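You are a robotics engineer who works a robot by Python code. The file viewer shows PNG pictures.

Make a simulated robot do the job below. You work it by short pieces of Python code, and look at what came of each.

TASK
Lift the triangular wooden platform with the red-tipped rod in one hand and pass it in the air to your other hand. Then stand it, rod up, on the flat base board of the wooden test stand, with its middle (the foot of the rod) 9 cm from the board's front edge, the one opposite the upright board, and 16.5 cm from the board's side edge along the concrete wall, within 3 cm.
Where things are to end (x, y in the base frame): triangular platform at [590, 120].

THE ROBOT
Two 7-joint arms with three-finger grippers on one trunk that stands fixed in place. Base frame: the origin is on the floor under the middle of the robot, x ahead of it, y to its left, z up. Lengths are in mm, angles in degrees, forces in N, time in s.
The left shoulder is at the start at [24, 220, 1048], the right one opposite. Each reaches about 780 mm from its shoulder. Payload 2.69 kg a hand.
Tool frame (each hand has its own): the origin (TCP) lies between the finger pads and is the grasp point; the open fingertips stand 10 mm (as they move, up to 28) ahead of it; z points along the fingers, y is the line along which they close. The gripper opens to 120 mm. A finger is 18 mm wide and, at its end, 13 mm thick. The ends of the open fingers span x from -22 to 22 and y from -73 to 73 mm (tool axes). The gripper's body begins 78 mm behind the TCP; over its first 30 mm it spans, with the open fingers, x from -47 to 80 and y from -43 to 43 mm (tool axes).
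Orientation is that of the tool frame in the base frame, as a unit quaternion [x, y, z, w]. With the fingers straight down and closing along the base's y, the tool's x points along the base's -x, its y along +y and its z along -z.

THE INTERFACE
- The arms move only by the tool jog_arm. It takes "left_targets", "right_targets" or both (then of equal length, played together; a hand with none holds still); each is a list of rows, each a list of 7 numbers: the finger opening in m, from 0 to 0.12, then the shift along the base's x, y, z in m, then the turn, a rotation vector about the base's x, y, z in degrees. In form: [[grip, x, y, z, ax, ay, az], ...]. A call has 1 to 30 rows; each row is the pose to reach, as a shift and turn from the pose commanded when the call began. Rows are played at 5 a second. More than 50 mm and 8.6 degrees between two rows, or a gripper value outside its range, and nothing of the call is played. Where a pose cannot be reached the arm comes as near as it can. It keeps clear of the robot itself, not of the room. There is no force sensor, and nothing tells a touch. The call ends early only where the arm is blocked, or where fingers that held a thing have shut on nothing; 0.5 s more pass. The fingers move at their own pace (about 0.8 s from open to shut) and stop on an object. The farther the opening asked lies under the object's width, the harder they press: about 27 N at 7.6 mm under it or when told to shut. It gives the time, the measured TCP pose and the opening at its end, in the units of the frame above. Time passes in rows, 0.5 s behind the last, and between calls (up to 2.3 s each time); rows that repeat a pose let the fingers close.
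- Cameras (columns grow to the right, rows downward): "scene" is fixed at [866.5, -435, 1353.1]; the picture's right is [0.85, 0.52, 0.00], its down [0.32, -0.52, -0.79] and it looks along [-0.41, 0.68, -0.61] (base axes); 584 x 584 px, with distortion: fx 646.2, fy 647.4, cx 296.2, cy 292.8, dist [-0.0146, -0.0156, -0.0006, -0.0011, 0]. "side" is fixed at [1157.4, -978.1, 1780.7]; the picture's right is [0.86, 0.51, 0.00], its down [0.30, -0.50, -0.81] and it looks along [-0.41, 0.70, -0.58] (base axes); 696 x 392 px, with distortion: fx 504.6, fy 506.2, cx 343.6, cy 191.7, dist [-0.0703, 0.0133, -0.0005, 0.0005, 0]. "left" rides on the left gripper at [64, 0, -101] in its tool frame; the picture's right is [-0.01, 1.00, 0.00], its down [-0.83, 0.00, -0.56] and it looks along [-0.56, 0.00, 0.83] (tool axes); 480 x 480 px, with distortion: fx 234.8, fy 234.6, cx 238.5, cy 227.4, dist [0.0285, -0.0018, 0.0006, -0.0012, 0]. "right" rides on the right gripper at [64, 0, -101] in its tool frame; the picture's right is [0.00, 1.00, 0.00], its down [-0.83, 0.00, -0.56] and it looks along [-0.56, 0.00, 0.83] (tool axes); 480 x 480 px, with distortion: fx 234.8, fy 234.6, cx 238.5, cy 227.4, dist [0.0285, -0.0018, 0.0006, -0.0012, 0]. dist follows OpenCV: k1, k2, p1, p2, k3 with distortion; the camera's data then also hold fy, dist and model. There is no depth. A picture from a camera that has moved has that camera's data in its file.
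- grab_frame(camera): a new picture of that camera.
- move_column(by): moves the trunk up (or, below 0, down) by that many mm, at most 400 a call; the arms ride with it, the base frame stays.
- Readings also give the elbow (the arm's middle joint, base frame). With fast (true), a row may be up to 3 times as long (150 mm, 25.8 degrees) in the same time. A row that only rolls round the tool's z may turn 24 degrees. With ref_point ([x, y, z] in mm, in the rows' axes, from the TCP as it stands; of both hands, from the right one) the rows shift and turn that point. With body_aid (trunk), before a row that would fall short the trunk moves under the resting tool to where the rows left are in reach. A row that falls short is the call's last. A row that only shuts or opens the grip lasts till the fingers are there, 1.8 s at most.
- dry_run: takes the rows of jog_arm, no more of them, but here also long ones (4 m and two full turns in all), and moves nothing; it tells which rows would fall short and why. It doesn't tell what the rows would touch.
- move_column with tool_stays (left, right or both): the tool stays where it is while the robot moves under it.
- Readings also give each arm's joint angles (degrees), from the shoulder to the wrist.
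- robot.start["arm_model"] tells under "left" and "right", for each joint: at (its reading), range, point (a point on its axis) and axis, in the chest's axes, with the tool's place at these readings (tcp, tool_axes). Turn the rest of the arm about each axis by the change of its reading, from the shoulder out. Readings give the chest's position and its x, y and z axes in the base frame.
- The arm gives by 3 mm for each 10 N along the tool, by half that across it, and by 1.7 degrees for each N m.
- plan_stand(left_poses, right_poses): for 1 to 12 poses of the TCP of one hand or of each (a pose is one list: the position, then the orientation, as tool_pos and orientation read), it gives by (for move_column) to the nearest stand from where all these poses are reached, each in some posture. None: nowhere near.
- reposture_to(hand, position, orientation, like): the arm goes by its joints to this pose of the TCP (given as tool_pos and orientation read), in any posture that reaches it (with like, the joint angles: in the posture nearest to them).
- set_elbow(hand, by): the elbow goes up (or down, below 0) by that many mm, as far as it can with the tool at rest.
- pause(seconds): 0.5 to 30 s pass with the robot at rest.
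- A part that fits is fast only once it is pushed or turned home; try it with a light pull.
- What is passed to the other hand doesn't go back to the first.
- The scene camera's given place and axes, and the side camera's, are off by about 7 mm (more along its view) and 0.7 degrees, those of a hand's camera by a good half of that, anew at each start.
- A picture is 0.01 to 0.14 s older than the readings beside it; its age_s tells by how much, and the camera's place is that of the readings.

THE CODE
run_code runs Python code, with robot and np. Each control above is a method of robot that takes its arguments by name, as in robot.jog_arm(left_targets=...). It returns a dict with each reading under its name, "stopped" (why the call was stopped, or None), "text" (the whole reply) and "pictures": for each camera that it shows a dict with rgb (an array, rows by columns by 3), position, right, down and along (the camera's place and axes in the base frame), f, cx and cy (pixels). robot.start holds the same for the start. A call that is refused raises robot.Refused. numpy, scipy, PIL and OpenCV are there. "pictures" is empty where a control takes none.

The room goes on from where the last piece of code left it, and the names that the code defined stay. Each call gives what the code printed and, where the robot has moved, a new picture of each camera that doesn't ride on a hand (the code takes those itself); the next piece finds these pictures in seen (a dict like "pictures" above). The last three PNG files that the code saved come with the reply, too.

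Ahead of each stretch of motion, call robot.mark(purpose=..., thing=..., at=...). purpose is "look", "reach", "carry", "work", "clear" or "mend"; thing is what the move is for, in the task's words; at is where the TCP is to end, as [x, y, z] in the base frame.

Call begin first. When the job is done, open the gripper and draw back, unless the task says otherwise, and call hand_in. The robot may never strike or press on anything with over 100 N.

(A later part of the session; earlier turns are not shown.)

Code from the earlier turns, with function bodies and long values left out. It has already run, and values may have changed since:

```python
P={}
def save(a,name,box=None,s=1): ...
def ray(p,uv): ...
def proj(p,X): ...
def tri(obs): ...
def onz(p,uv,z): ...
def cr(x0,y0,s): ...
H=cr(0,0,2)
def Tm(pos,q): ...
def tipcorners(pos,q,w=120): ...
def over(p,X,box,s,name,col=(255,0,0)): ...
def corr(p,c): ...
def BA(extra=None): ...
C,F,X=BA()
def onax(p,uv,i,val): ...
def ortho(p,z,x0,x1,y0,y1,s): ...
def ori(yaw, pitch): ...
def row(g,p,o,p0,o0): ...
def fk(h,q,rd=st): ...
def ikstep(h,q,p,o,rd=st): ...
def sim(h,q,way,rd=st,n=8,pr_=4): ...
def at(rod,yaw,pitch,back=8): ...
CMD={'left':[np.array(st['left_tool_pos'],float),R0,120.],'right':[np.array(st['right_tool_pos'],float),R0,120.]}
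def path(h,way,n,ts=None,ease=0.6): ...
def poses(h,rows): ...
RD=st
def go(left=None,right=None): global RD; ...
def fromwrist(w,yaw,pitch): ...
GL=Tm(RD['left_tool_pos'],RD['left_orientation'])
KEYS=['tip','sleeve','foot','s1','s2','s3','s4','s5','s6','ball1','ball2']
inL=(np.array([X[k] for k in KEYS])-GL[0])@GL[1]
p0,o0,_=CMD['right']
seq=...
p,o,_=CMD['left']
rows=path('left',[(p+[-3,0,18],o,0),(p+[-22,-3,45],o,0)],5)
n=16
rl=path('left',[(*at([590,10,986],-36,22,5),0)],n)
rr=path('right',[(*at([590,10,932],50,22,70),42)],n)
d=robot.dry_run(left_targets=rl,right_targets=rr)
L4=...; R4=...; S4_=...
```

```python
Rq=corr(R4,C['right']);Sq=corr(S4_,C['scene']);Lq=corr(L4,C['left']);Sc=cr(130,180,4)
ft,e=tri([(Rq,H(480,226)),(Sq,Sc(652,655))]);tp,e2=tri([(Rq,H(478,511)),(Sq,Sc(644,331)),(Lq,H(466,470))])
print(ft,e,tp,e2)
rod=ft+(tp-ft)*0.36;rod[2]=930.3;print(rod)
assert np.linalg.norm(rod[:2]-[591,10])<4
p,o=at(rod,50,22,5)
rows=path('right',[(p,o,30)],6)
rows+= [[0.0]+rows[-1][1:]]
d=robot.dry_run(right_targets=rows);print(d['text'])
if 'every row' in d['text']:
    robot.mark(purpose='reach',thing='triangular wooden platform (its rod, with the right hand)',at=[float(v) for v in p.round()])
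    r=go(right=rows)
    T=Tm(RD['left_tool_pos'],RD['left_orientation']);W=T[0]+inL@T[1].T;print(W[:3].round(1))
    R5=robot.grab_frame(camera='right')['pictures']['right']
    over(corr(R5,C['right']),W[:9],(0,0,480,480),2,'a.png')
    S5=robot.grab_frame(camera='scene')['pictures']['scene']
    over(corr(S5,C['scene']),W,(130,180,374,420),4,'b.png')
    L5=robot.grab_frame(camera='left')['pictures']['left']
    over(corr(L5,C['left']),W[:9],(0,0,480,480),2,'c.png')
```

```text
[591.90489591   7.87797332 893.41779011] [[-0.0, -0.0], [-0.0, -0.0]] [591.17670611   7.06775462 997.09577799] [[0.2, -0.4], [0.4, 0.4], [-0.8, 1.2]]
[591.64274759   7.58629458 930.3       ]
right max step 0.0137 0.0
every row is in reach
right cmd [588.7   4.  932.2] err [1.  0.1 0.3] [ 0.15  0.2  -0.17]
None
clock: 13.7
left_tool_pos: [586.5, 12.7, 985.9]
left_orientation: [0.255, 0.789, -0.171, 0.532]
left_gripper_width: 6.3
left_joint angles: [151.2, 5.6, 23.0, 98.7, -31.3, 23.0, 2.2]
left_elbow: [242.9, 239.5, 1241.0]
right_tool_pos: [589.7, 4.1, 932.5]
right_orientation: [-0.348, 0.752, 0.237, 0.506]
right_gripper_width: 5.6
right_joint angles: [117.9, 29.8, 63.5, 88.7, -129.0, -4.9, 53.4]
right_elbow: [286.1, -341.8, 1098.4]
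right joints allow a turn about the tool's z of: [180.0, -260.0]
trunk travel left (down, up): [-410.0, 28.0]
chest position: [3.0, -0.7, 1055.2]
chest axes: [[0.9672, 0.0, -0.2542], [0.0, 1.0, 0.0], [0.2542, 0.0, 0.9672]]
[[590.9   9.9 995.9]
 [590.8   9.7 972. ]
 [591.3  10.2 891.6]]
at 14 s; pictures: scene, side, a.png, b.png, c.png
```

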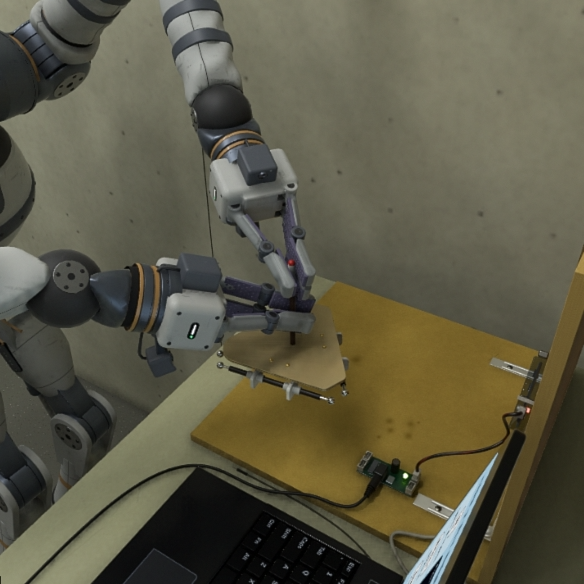

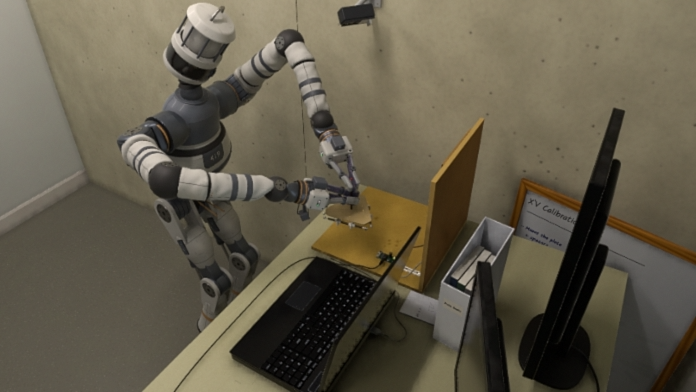

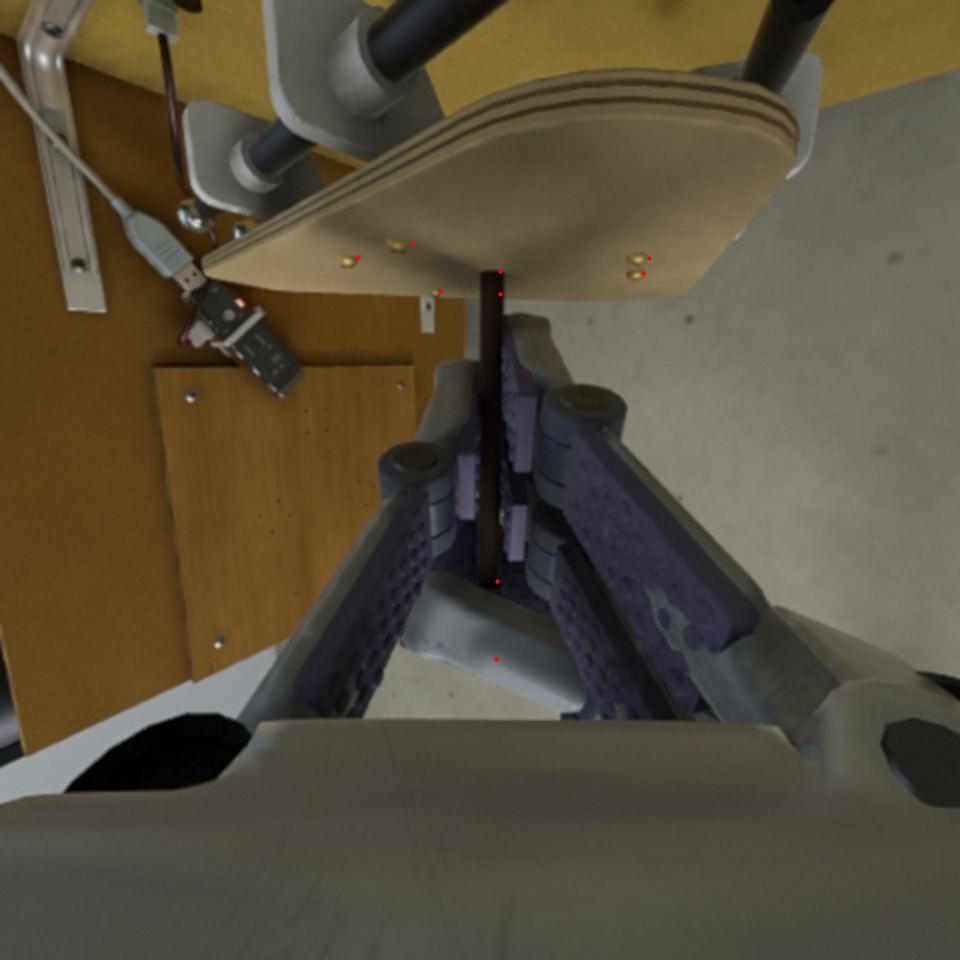

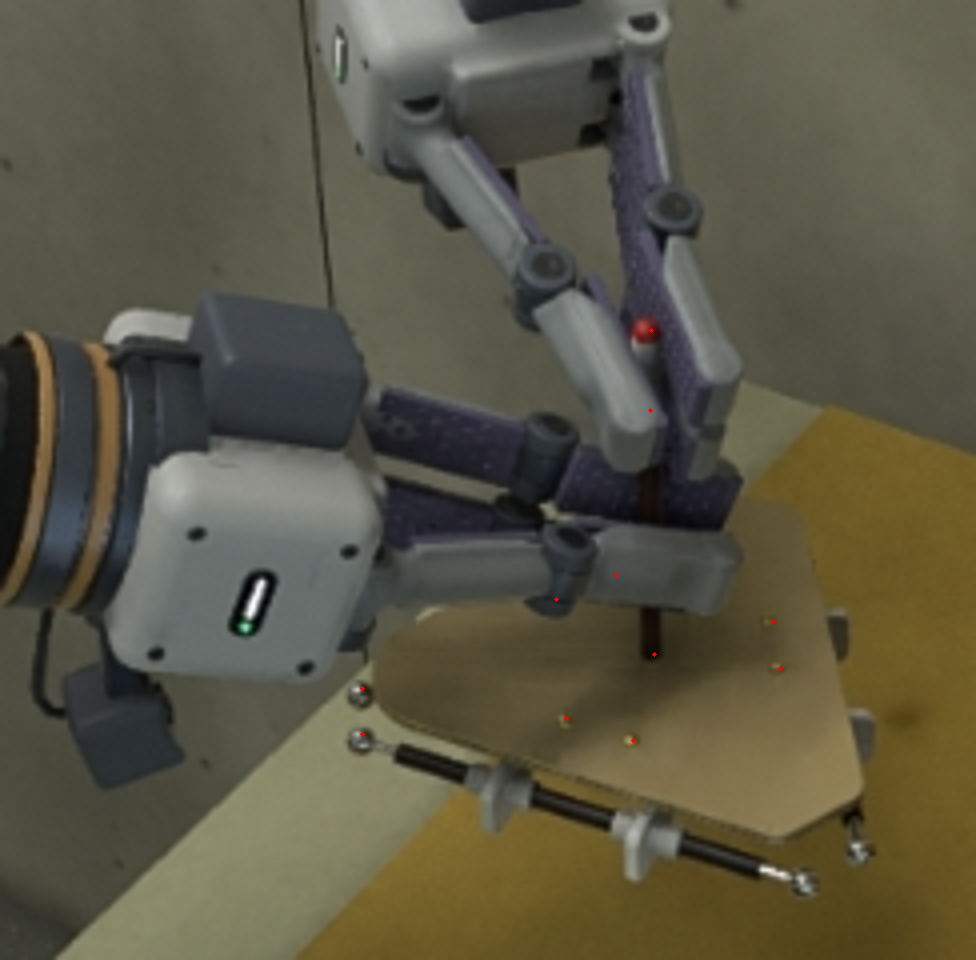

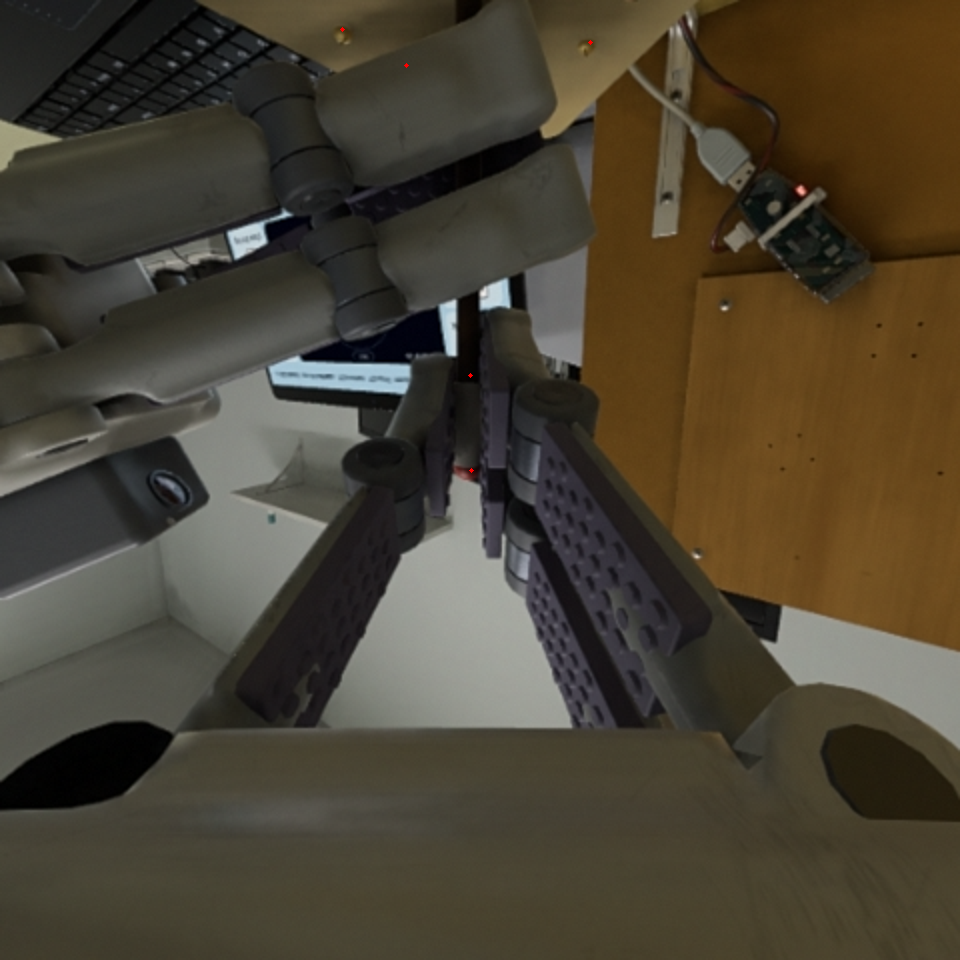

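```python
p,o,_=CMD['left']
rows=[[0.034,0,0,0,0,0,0]]
CMD['left'][2]=34
rows+=path('left',[(p-55*o.as_matrix()[:,2]+[0,0,3],o,36),(np.array([600,185,1030.]),ori(-8,22),60)],11)
q=sim('left',RD['left_joint angles'],poses('left',rows),rd=RD,n=1,pr_=1)
d=robot.dry_run(left_targets=rows);print(d['text'])
if 'every row' in d['text']:
    robot.mark(purpose='clear',thing='triangular wooden platform (left hand lets go)',at=[600,185,1030])
    r=go(left=rows)
    R6=robot.grab_frame(camera='right')['pictures']['right']
    over(corr(R6,C['right']),W[:9],(0,0,480,480),2,'a.png')
    S6=robot.grab_frame(camera='scene')['pictures']['scene']
    over(corr(S6,C['scene']),W,(130,180,374,420),4,'b.png')
```

```text
left max step 0.0241 5.21
left [586.  13. 988.] q [151.   6.  23.  99. -32.  23.   2.] elbow [ 242.  240. 1242.] wrist [ 421.  133. 1070.] 0.0
left [575.  18. 993.] q [154.   7.  23. 102. -32.  24.   2.] elbow [ 233.  244. 1251.] wrist [ 410.  138. 1076.] 0.0
left [ 559.   26. 1001.] q [157.   8.  22. 107. -31.  25.   1.] elbow [ 221.  251. 1263.] wrist [ 394.  146. 1084.] 0.0
left [ 546.   38. 1009.] q [160.  10.  21. 110. -32.  25.   1.] elbow [ 208.  262. 1272.] wrist [ 381.  158. 1092.] 0.0
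left [ 545.   53. 1014.] q [161.  13.  20. 111. -34.  24.   1.] elbow [ 203.  277. 1273.] wrist [ 379.  172. 1097.] 0.0
left [ 546.   71. 1019.] q [163.  15.  19. 112. -34.  23.   1.] elbow [ 196.  285. 1276.] wrist [ 376.  185. 1101.] 0.0
left [ 549.   91. 1023.] q [164.  15.  16. 113. -32.  24.   1.] elbow [ 189.  286. 1282.] wrist [ 373.  195. 1105.] 0.0
left [ 555.  113. 1026.] q [166.  13.  13. 114. -28.  25.   1.] elbow [ 183.  279. 1287.] wrist [ 371.  203. 1108.] 0.0
left [ 564.  135. 1028.] q [167.  10.  10. 113. -23.  26.   2.] elbow [ 181.  267. 1291.] wrist [ 374.  208. 1111.] 0.0
left [ 577.  155. 1029.] q [167.   7.   7. 111. -18.  26.   2.] elbow [ 183.  253. 1292.] wrist [ 380.  211. 1112.] 0.0
left [ 590.  173. 1030.] q [166.   5.   5. 109. -14.  25.   3.] elbow [ 188.  241. 1291.] wrist [ 389.  213. 1112.] 0.0
left [ 600.  185. 1030.] q [165.   3.   3. 107. -11.  24.   4.] elbow [ 193.  231. 1288.] wrist [ 398.  213. 1113.] 0.0
every row is in reach
left cmd [ 600.  185. 1030.] err [-1.8  0.   0.5] [-0.24 -0.   -0.05]
None
clock: 17.3
left_tool_pos: [598.2, 185.0, 1030.5]
left_orientation: [0.057, 0.827, -0.041, 0.558]
left_gripper_width: 60.0
left_joint angles: [165.0, 3.0, 3.6, 106.9, -10.7, 24.4, 3.5]
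left_elbow: [193.2, 231.5, 1290.0]
right_tool_pos: [589.4, 4.3, 932.5]
right_orientation: [-0.35, 0.753, 0.237, 0.505]
right_gripper_width: 5.1
right_joint angles: [117.9, 29.8, 63.6, 88.7, -129.1, -4.9, 53.3]
right_elbow: [284.3, -340.6, 1098.2]
left joints allow a turn about the tool's z of: [220.0, -310.0]
trunk travel left (down, up): [-410.0, 28.0]
chest position: [2.9, -0.7, 1055.2]
chest axes: [[0.9672, 0.0, -0.2541], [0.0, 1.0, 0.0], [0.2541, 0.0, 0.9672]]
at 17 s; pictures: scene, side, a.png, b.png
```

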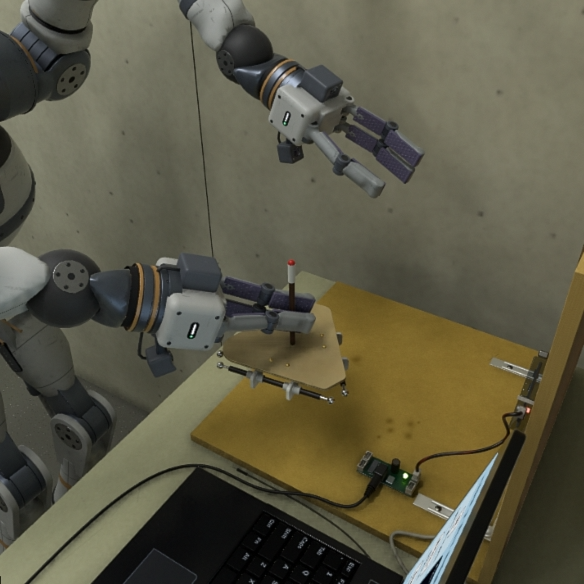

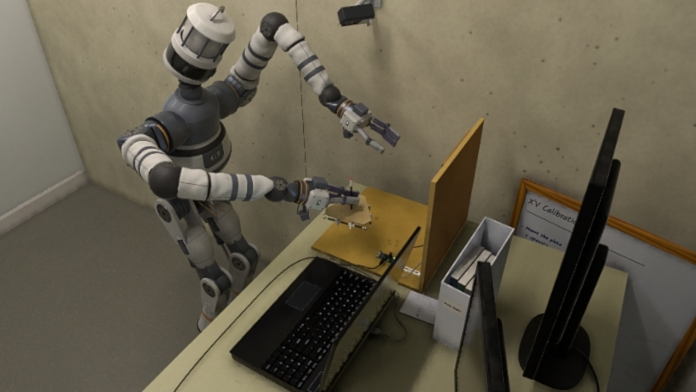

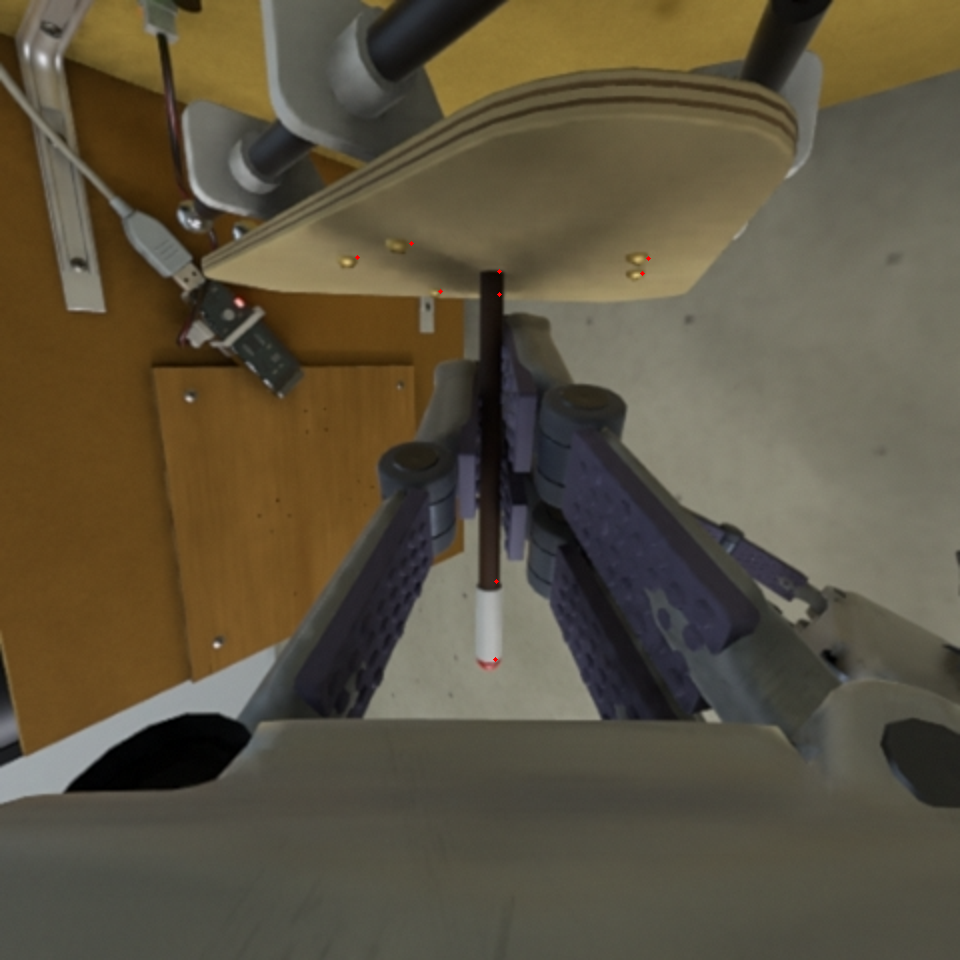

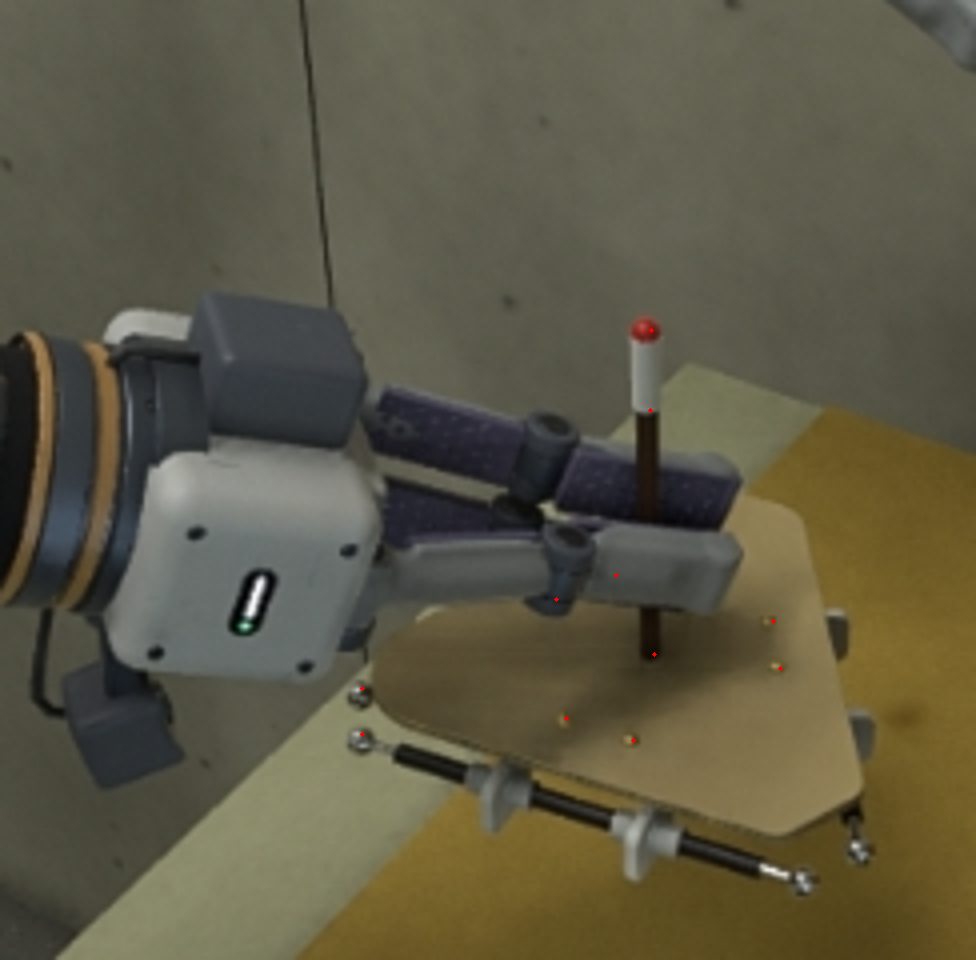

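```python
GR=Tm(RD['right_tool_pos'],RD['right_orientation'])
W2=W+np.array([0.4,-2.0,1.2])
inR=(W2-GR[0])@GR[1]
p,o,_=CMD['right']
dl=np.array([590.3,119.9,796.5])-W2[2];print(dl)
rows=path('right',[(p+dl+[0,-6,28],o,0),(p+dl+[0,0,7],o,0),(p+dl,o,0)],13,ts=[0,.55,.78,1],ease=.4)
print(np.round(np.array(rows)[:,1:4]*1000,1))
d=robot.dry_run(right_targets=rows);print(d['text'])
if 'every row' in d['text']:
    robot.mark(purpose='carry',thing='triangular wooden platform (onto the base board)',at=[float(v) for v in (p+dl).round()])
    r=go(right=rows)
    T=Tm(RD['right_tool_pos'],RD['right_orientation']);W=T[0]+inR@T[1].T;print(W[:3].round(1))
    R7=robot.grab_frame(camera='right')['pictures']['right']
    over(corr(R7,C['right']),W[:9],(0,0,480,480),2,'a.png')
    S7=robot.grab_frame(camera='scene')['pictures']['scene']
    over(corr(S7,C['scene']),W,(220,260,420,440),6,'b.png')
```

```text
[ -1.35222566 111.7352035  -96.28283909]
right max step 0.0215 0.0
[[ -0.2  15.9  -7.7]
 [ -0.5  34.2 -16.7]
 [ -0.7  53.1 -26.7]
 [ -1.   71.3 -37.2]
 [ -1.2  86.9 -47.7]
 [ -1.3  98.7 -58.1]
 [ -1.4 105.6 -67.9]
 [ -1.4 109.1 -77.6]
 [ -1.4 111.3 -85.8]
 [ -1.4 111.7 -90.6]
 [ -1.4 111.7 -93.7]
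 [ -1.4 111.7 -95.6]
 [ -1.4 111.7 -96.3]]
every row is in reach
right cmd [587.3 115.8 835.9] err [-0.1  0.  -1.3] [ 0.06  0.23 -0.12]
None
clock: 20.0
left_tool_pos: [597.9, 184.8, 1030.4]
left_orientation: [0.058, 0.827, -0.041, 0.558]
left_gripper_width: 60.0
left_joint angles: [165.3, 2.8, 3.5, 107.1, -10.5, 24.4, 3.5]
left_elbow: [194.7, 233.0, 1286.3]
right_tool_pos: [587.2, 115.8, 834.6]
right_orientation: [-0.349, 0.753, 0.237, 0.506]
right_gripper_width: 5.1
right_joint angles: [93.5, 12.5, 81.4, 72.3, -148.6, -13.8, 55.0]
right_elbow: [308.5, -253.2, 986.4]
right joints allow a turn about the tool's z of: [190.0, -250.0]
trunk travel left (down, up): [-410.0, 28.0]
chest position: [5.6, 0.6, 1052.8]
chest axes: [[0.9664, 0.0, -0.257], [0.0, 1.0, 0.0001], [0.257, 0.0, 0.9664]]
[[589.1 119.3 899.2]
 [589.  119.1 875.3]
 [589.5 119.7 794.9]]
at 20 s; pictures: scene, side, a.png, b.png
```

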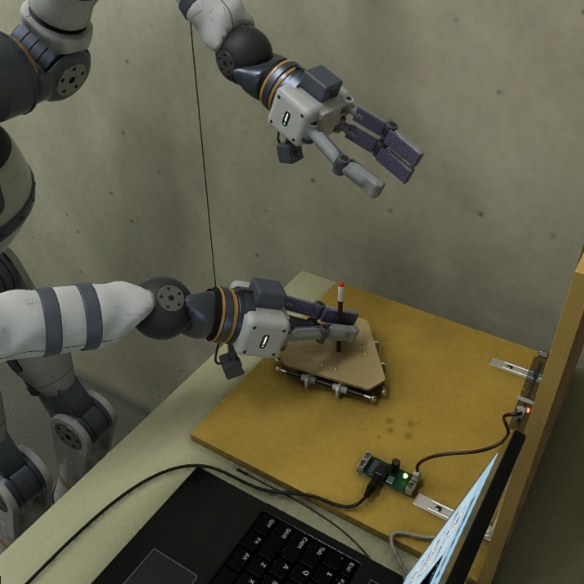

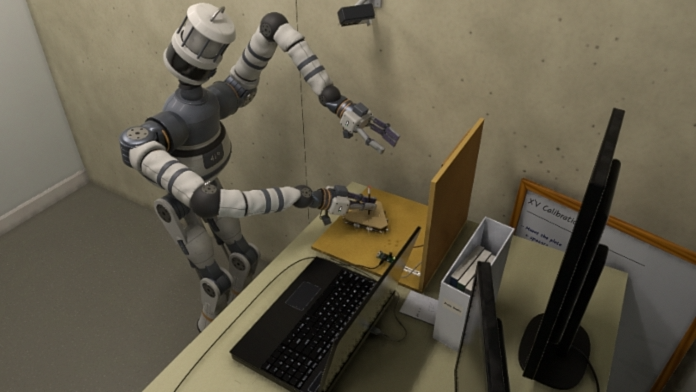

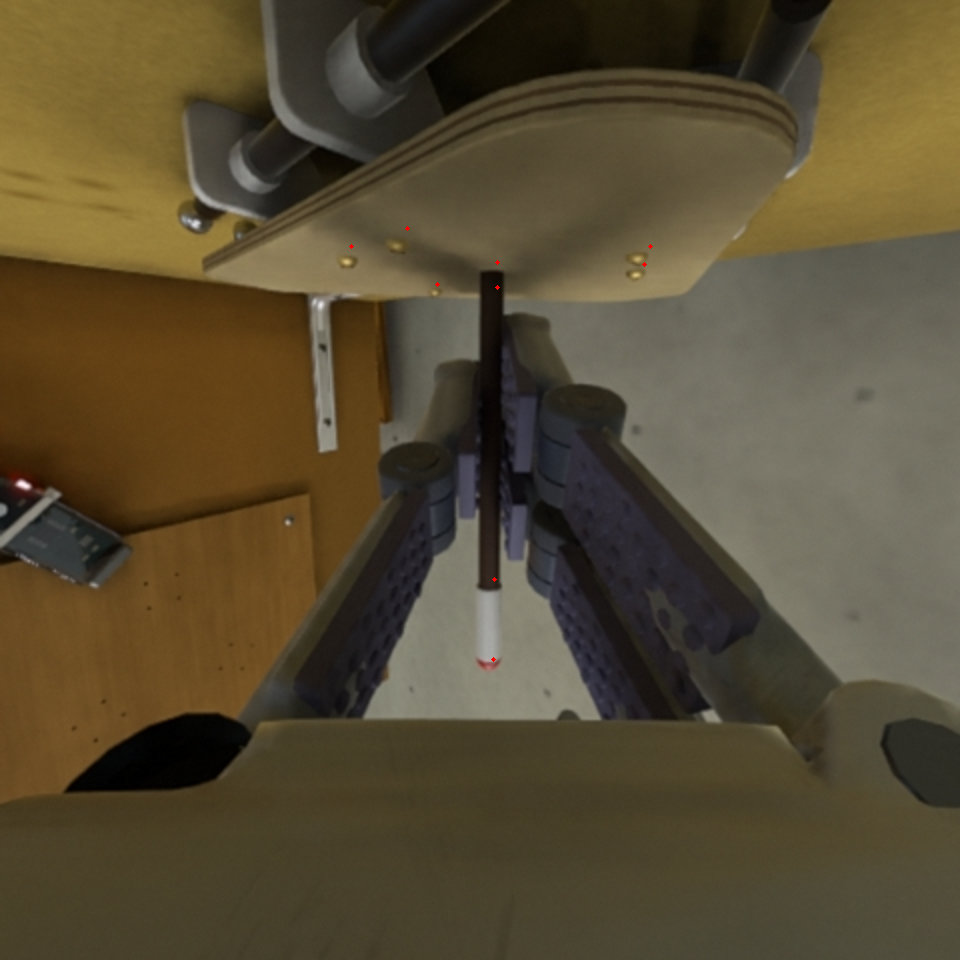

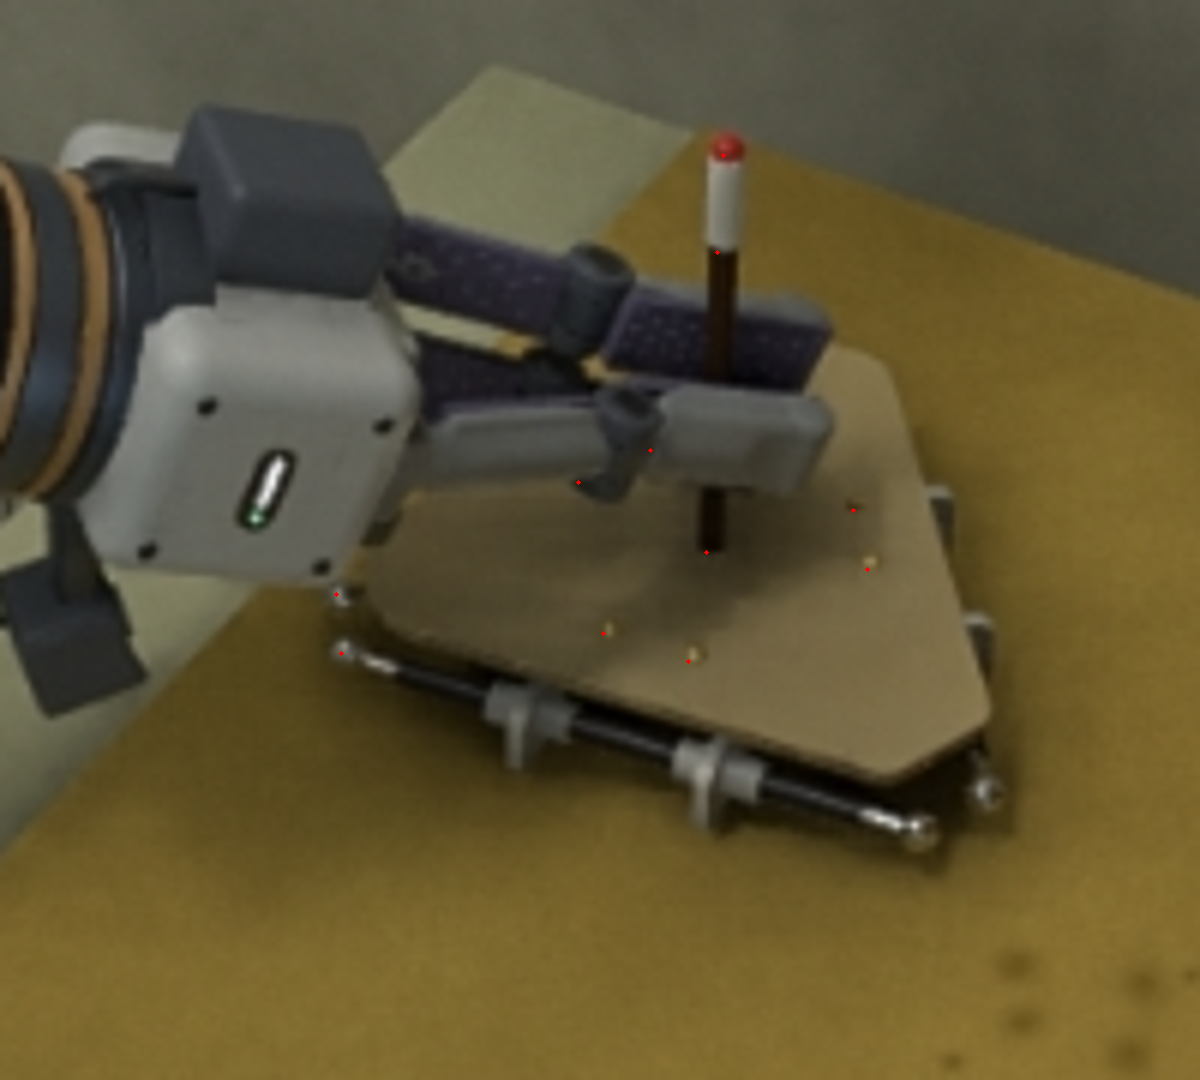

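```python
Rq=corr(R7,C['right']);Sq=corr(S7,C['scene']);Sc=cr(220,260,6)
for n,a,b in [('foot',(492,272),(711,546)),('tip',(488,661),(727,149)),('s3',(396,246),(608,629)),('s4',(348,261),(694,655))]:
    print(n,tri([(Rq,H(*a)),(Sq,Sc(*b))]),X[n][2])
print(R7['position'],T[0]+T[1]@[64.7,0,-101.2],R6['position'],GR[0]+GR[1]@[64.7,0,-101.2])
print('redled',proj(Rq,X['redled']),H(22,484))
```

```text
foot (array([590.65671444, 119.30996749, 797.18328768]), [[0.3, 0.4], [0.0, 0.2]]) 796.4760866957273
tip (array([590.37073391, 119.14716103, 900.78171691]), [[0.8, 1.0], [0.4, 0.5]]) 900.8343753267869
s3 (array([585.0350321 ,  84.95708578, 798.04038479]), [[0.2, 0.2], [-0.0, 0.1]]) 796.9336412405021
s4 (array([603.67008672,  88.00498914, 797.68351138]), [[-0.2, -0.2], [0.0, -0.1]]) 796.7046058243599
[511.6  26.  814.6] [511.02682108  25.54045644 812.72783485] [512.1 -85.6 909.8] [513.38313476 -86.14725298 910.86066945]
redled [[  9.6615534  242.55467307]] (10.5, 241.5)
at 20 s; pictures: none, as the robot has not moved
```

```python
p,o,_=CMD['right'];z=o.as_matrix()[:,2]
rows=[[0.0,0,0,-0.001,0,0,0],[0.045,0,0,-0.001,0,0,0]]
CMD['right'][2]=45
end=p-140*z+[0,0,45]
rows+=path('right',[(p-55*z+[0,0,3],o,50),(end,o,80)],8)
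d=robot.dry_run(right_targets=rows);print(d['text'])
if 'every row' in d['text']:
    robot.mark(purpose='clear',thing='triangular wooden platform (right hand lets go)',at=[float(v) for v in end.round()])
    r=go(right=rows)
    R8=robot.grab_frame(camera='right')['pictures']['right']
    G=np.array([[590,120,796.5],[590,120,900.8],X['led'],X['redled'],X['bc_wall'],X['bc_lap']])
    over(corr(R8,C['right']),G[:5],(0,0,480,480),2,'a.png')
    S8=robot.grab_frame(camera='scene')['pictures']['scene']
    over(corr(S8,C['scene']),G,(180,260,440,500),4,'b.png')
    D8=robot.grab_frame(camera='side')['pictures']['side']
    df=lambda a,b:np.clip(np.abs(a['rgb'].astype(int)-b['rgb'])*3,0,255).astype(np.uint8)
    im=np.zeros((584,584+696,3),np.uint8);im[:,:584]=df(S8,P['scene']);im[:392,584:]=df(D8,P['side']);save(im,'c.png')
```

```text
right max step 0.0261 0.0
every row is in reach
right cmd [503.9  16.3 933.3] err [-1.2 -0.3 -3.8] [ 0.02 -0.21  0.06]
None
clock: 23.0
left_tool_pos: [598.2, 184.9, 1030.0]
left_orientation: [0.057, 0.827, -0.041, 0.558]
left_gripper_width: 60.0
left_joint angles: [165.5, 2.8, 3.5, 107.1, -10.5, 24.4, 3.5]
left_elbow: [194.7, 233.0, 1286.3]
right_tool_pos: [502.7, 16.0, 929.5]
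right_orientation: [-0.351, 0.75, 0.236, 0.508]
right_gripper_width: 80.1
right_joint angles: [101.7, 40.6, 87.1, 112.9, -142.2, -28.4, 52.9]
right_elbow: [261.4, -390.1, 1032.2]
right joints allow a turn about the tool's z of: [170.0, -260.0]
trunk travel left (down, up): [-410.0, 28.0]
chest position: [6.1, 0.7, 1052.5]
chest axes: [[0.966, 0.0, -0.2585], [0.0, 1.0, -0.0001], [0.2585, 0.0001, 0.966]]
at 23 s; pictures: scene, side, a.png, b.png, c.png
```

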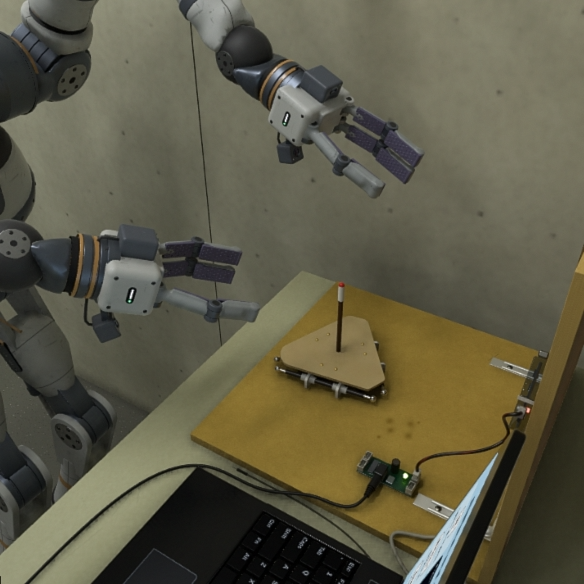

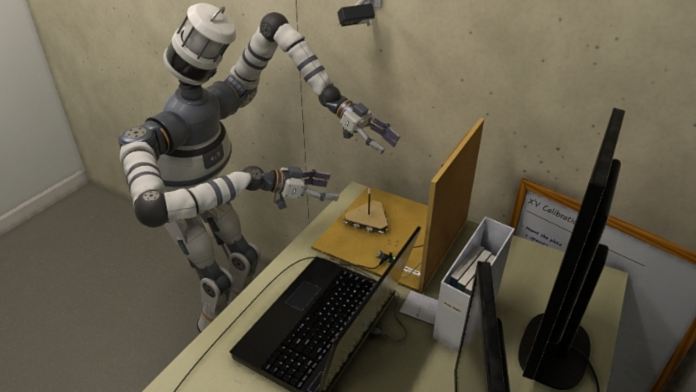

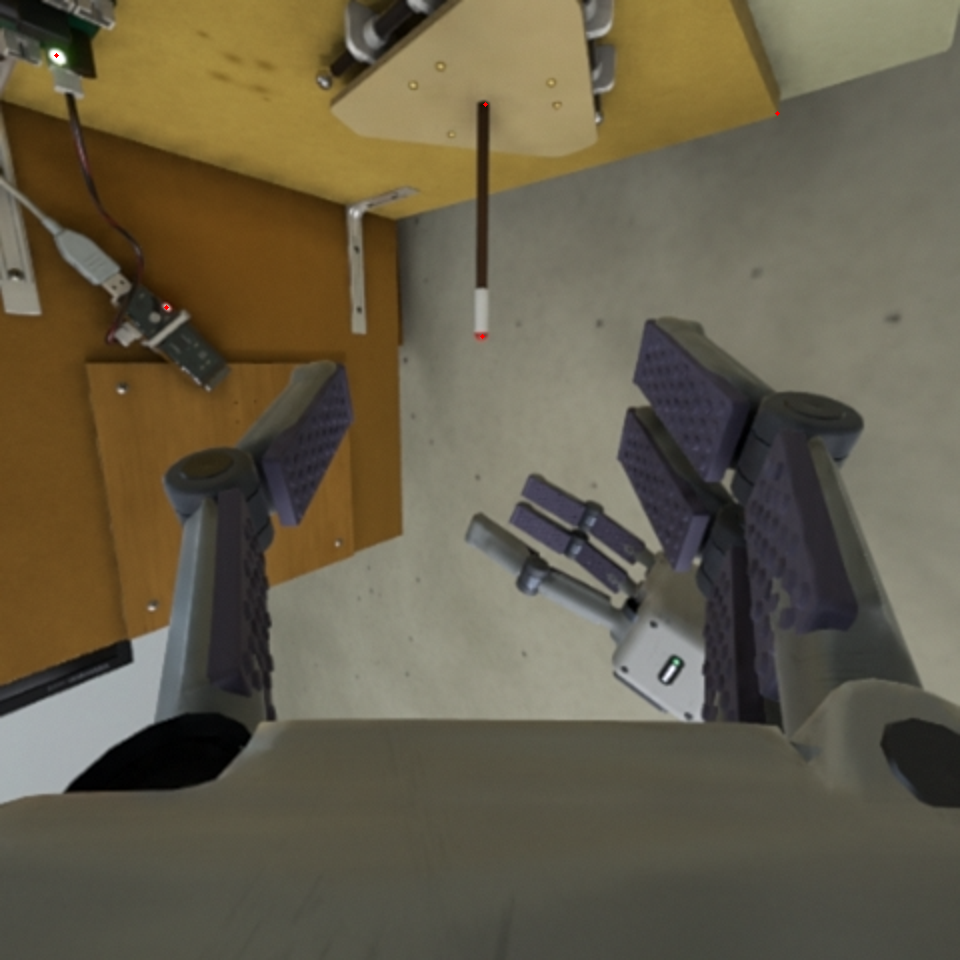

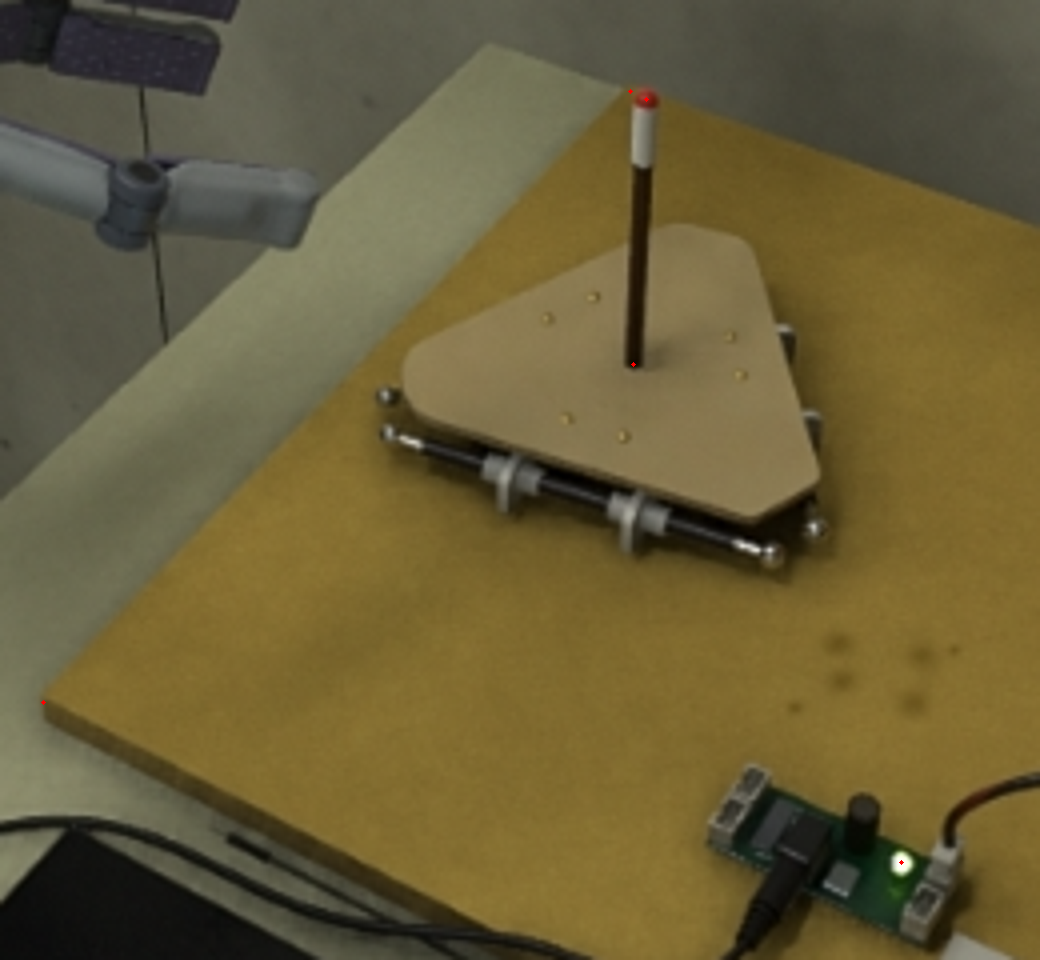

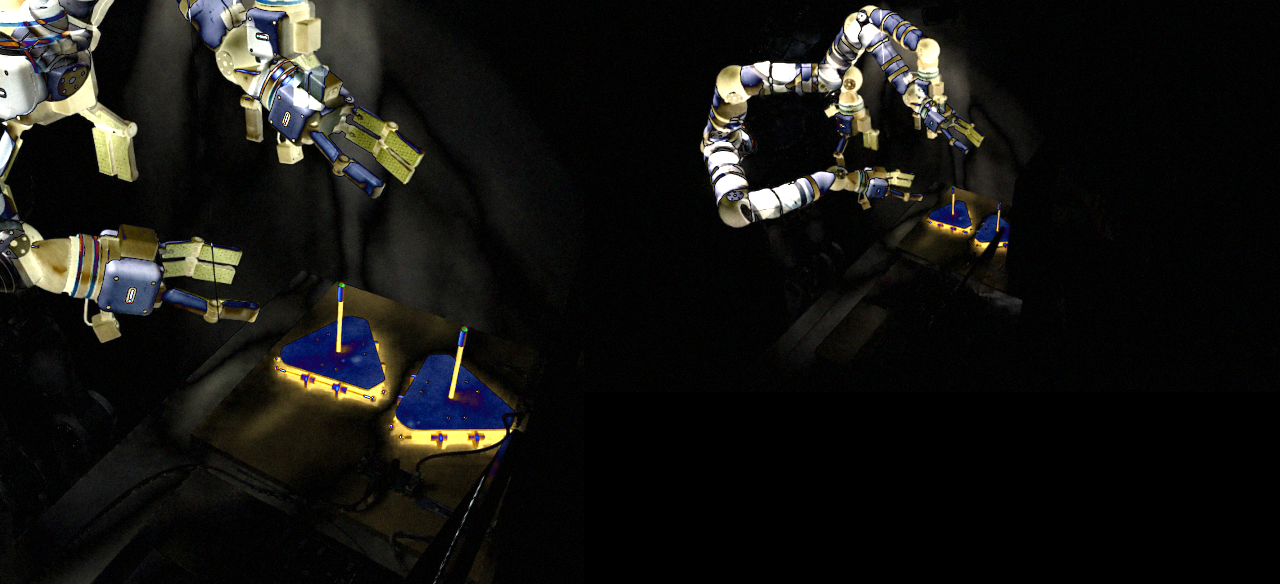

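Request:
hand_in()

```text
Handed in.
```

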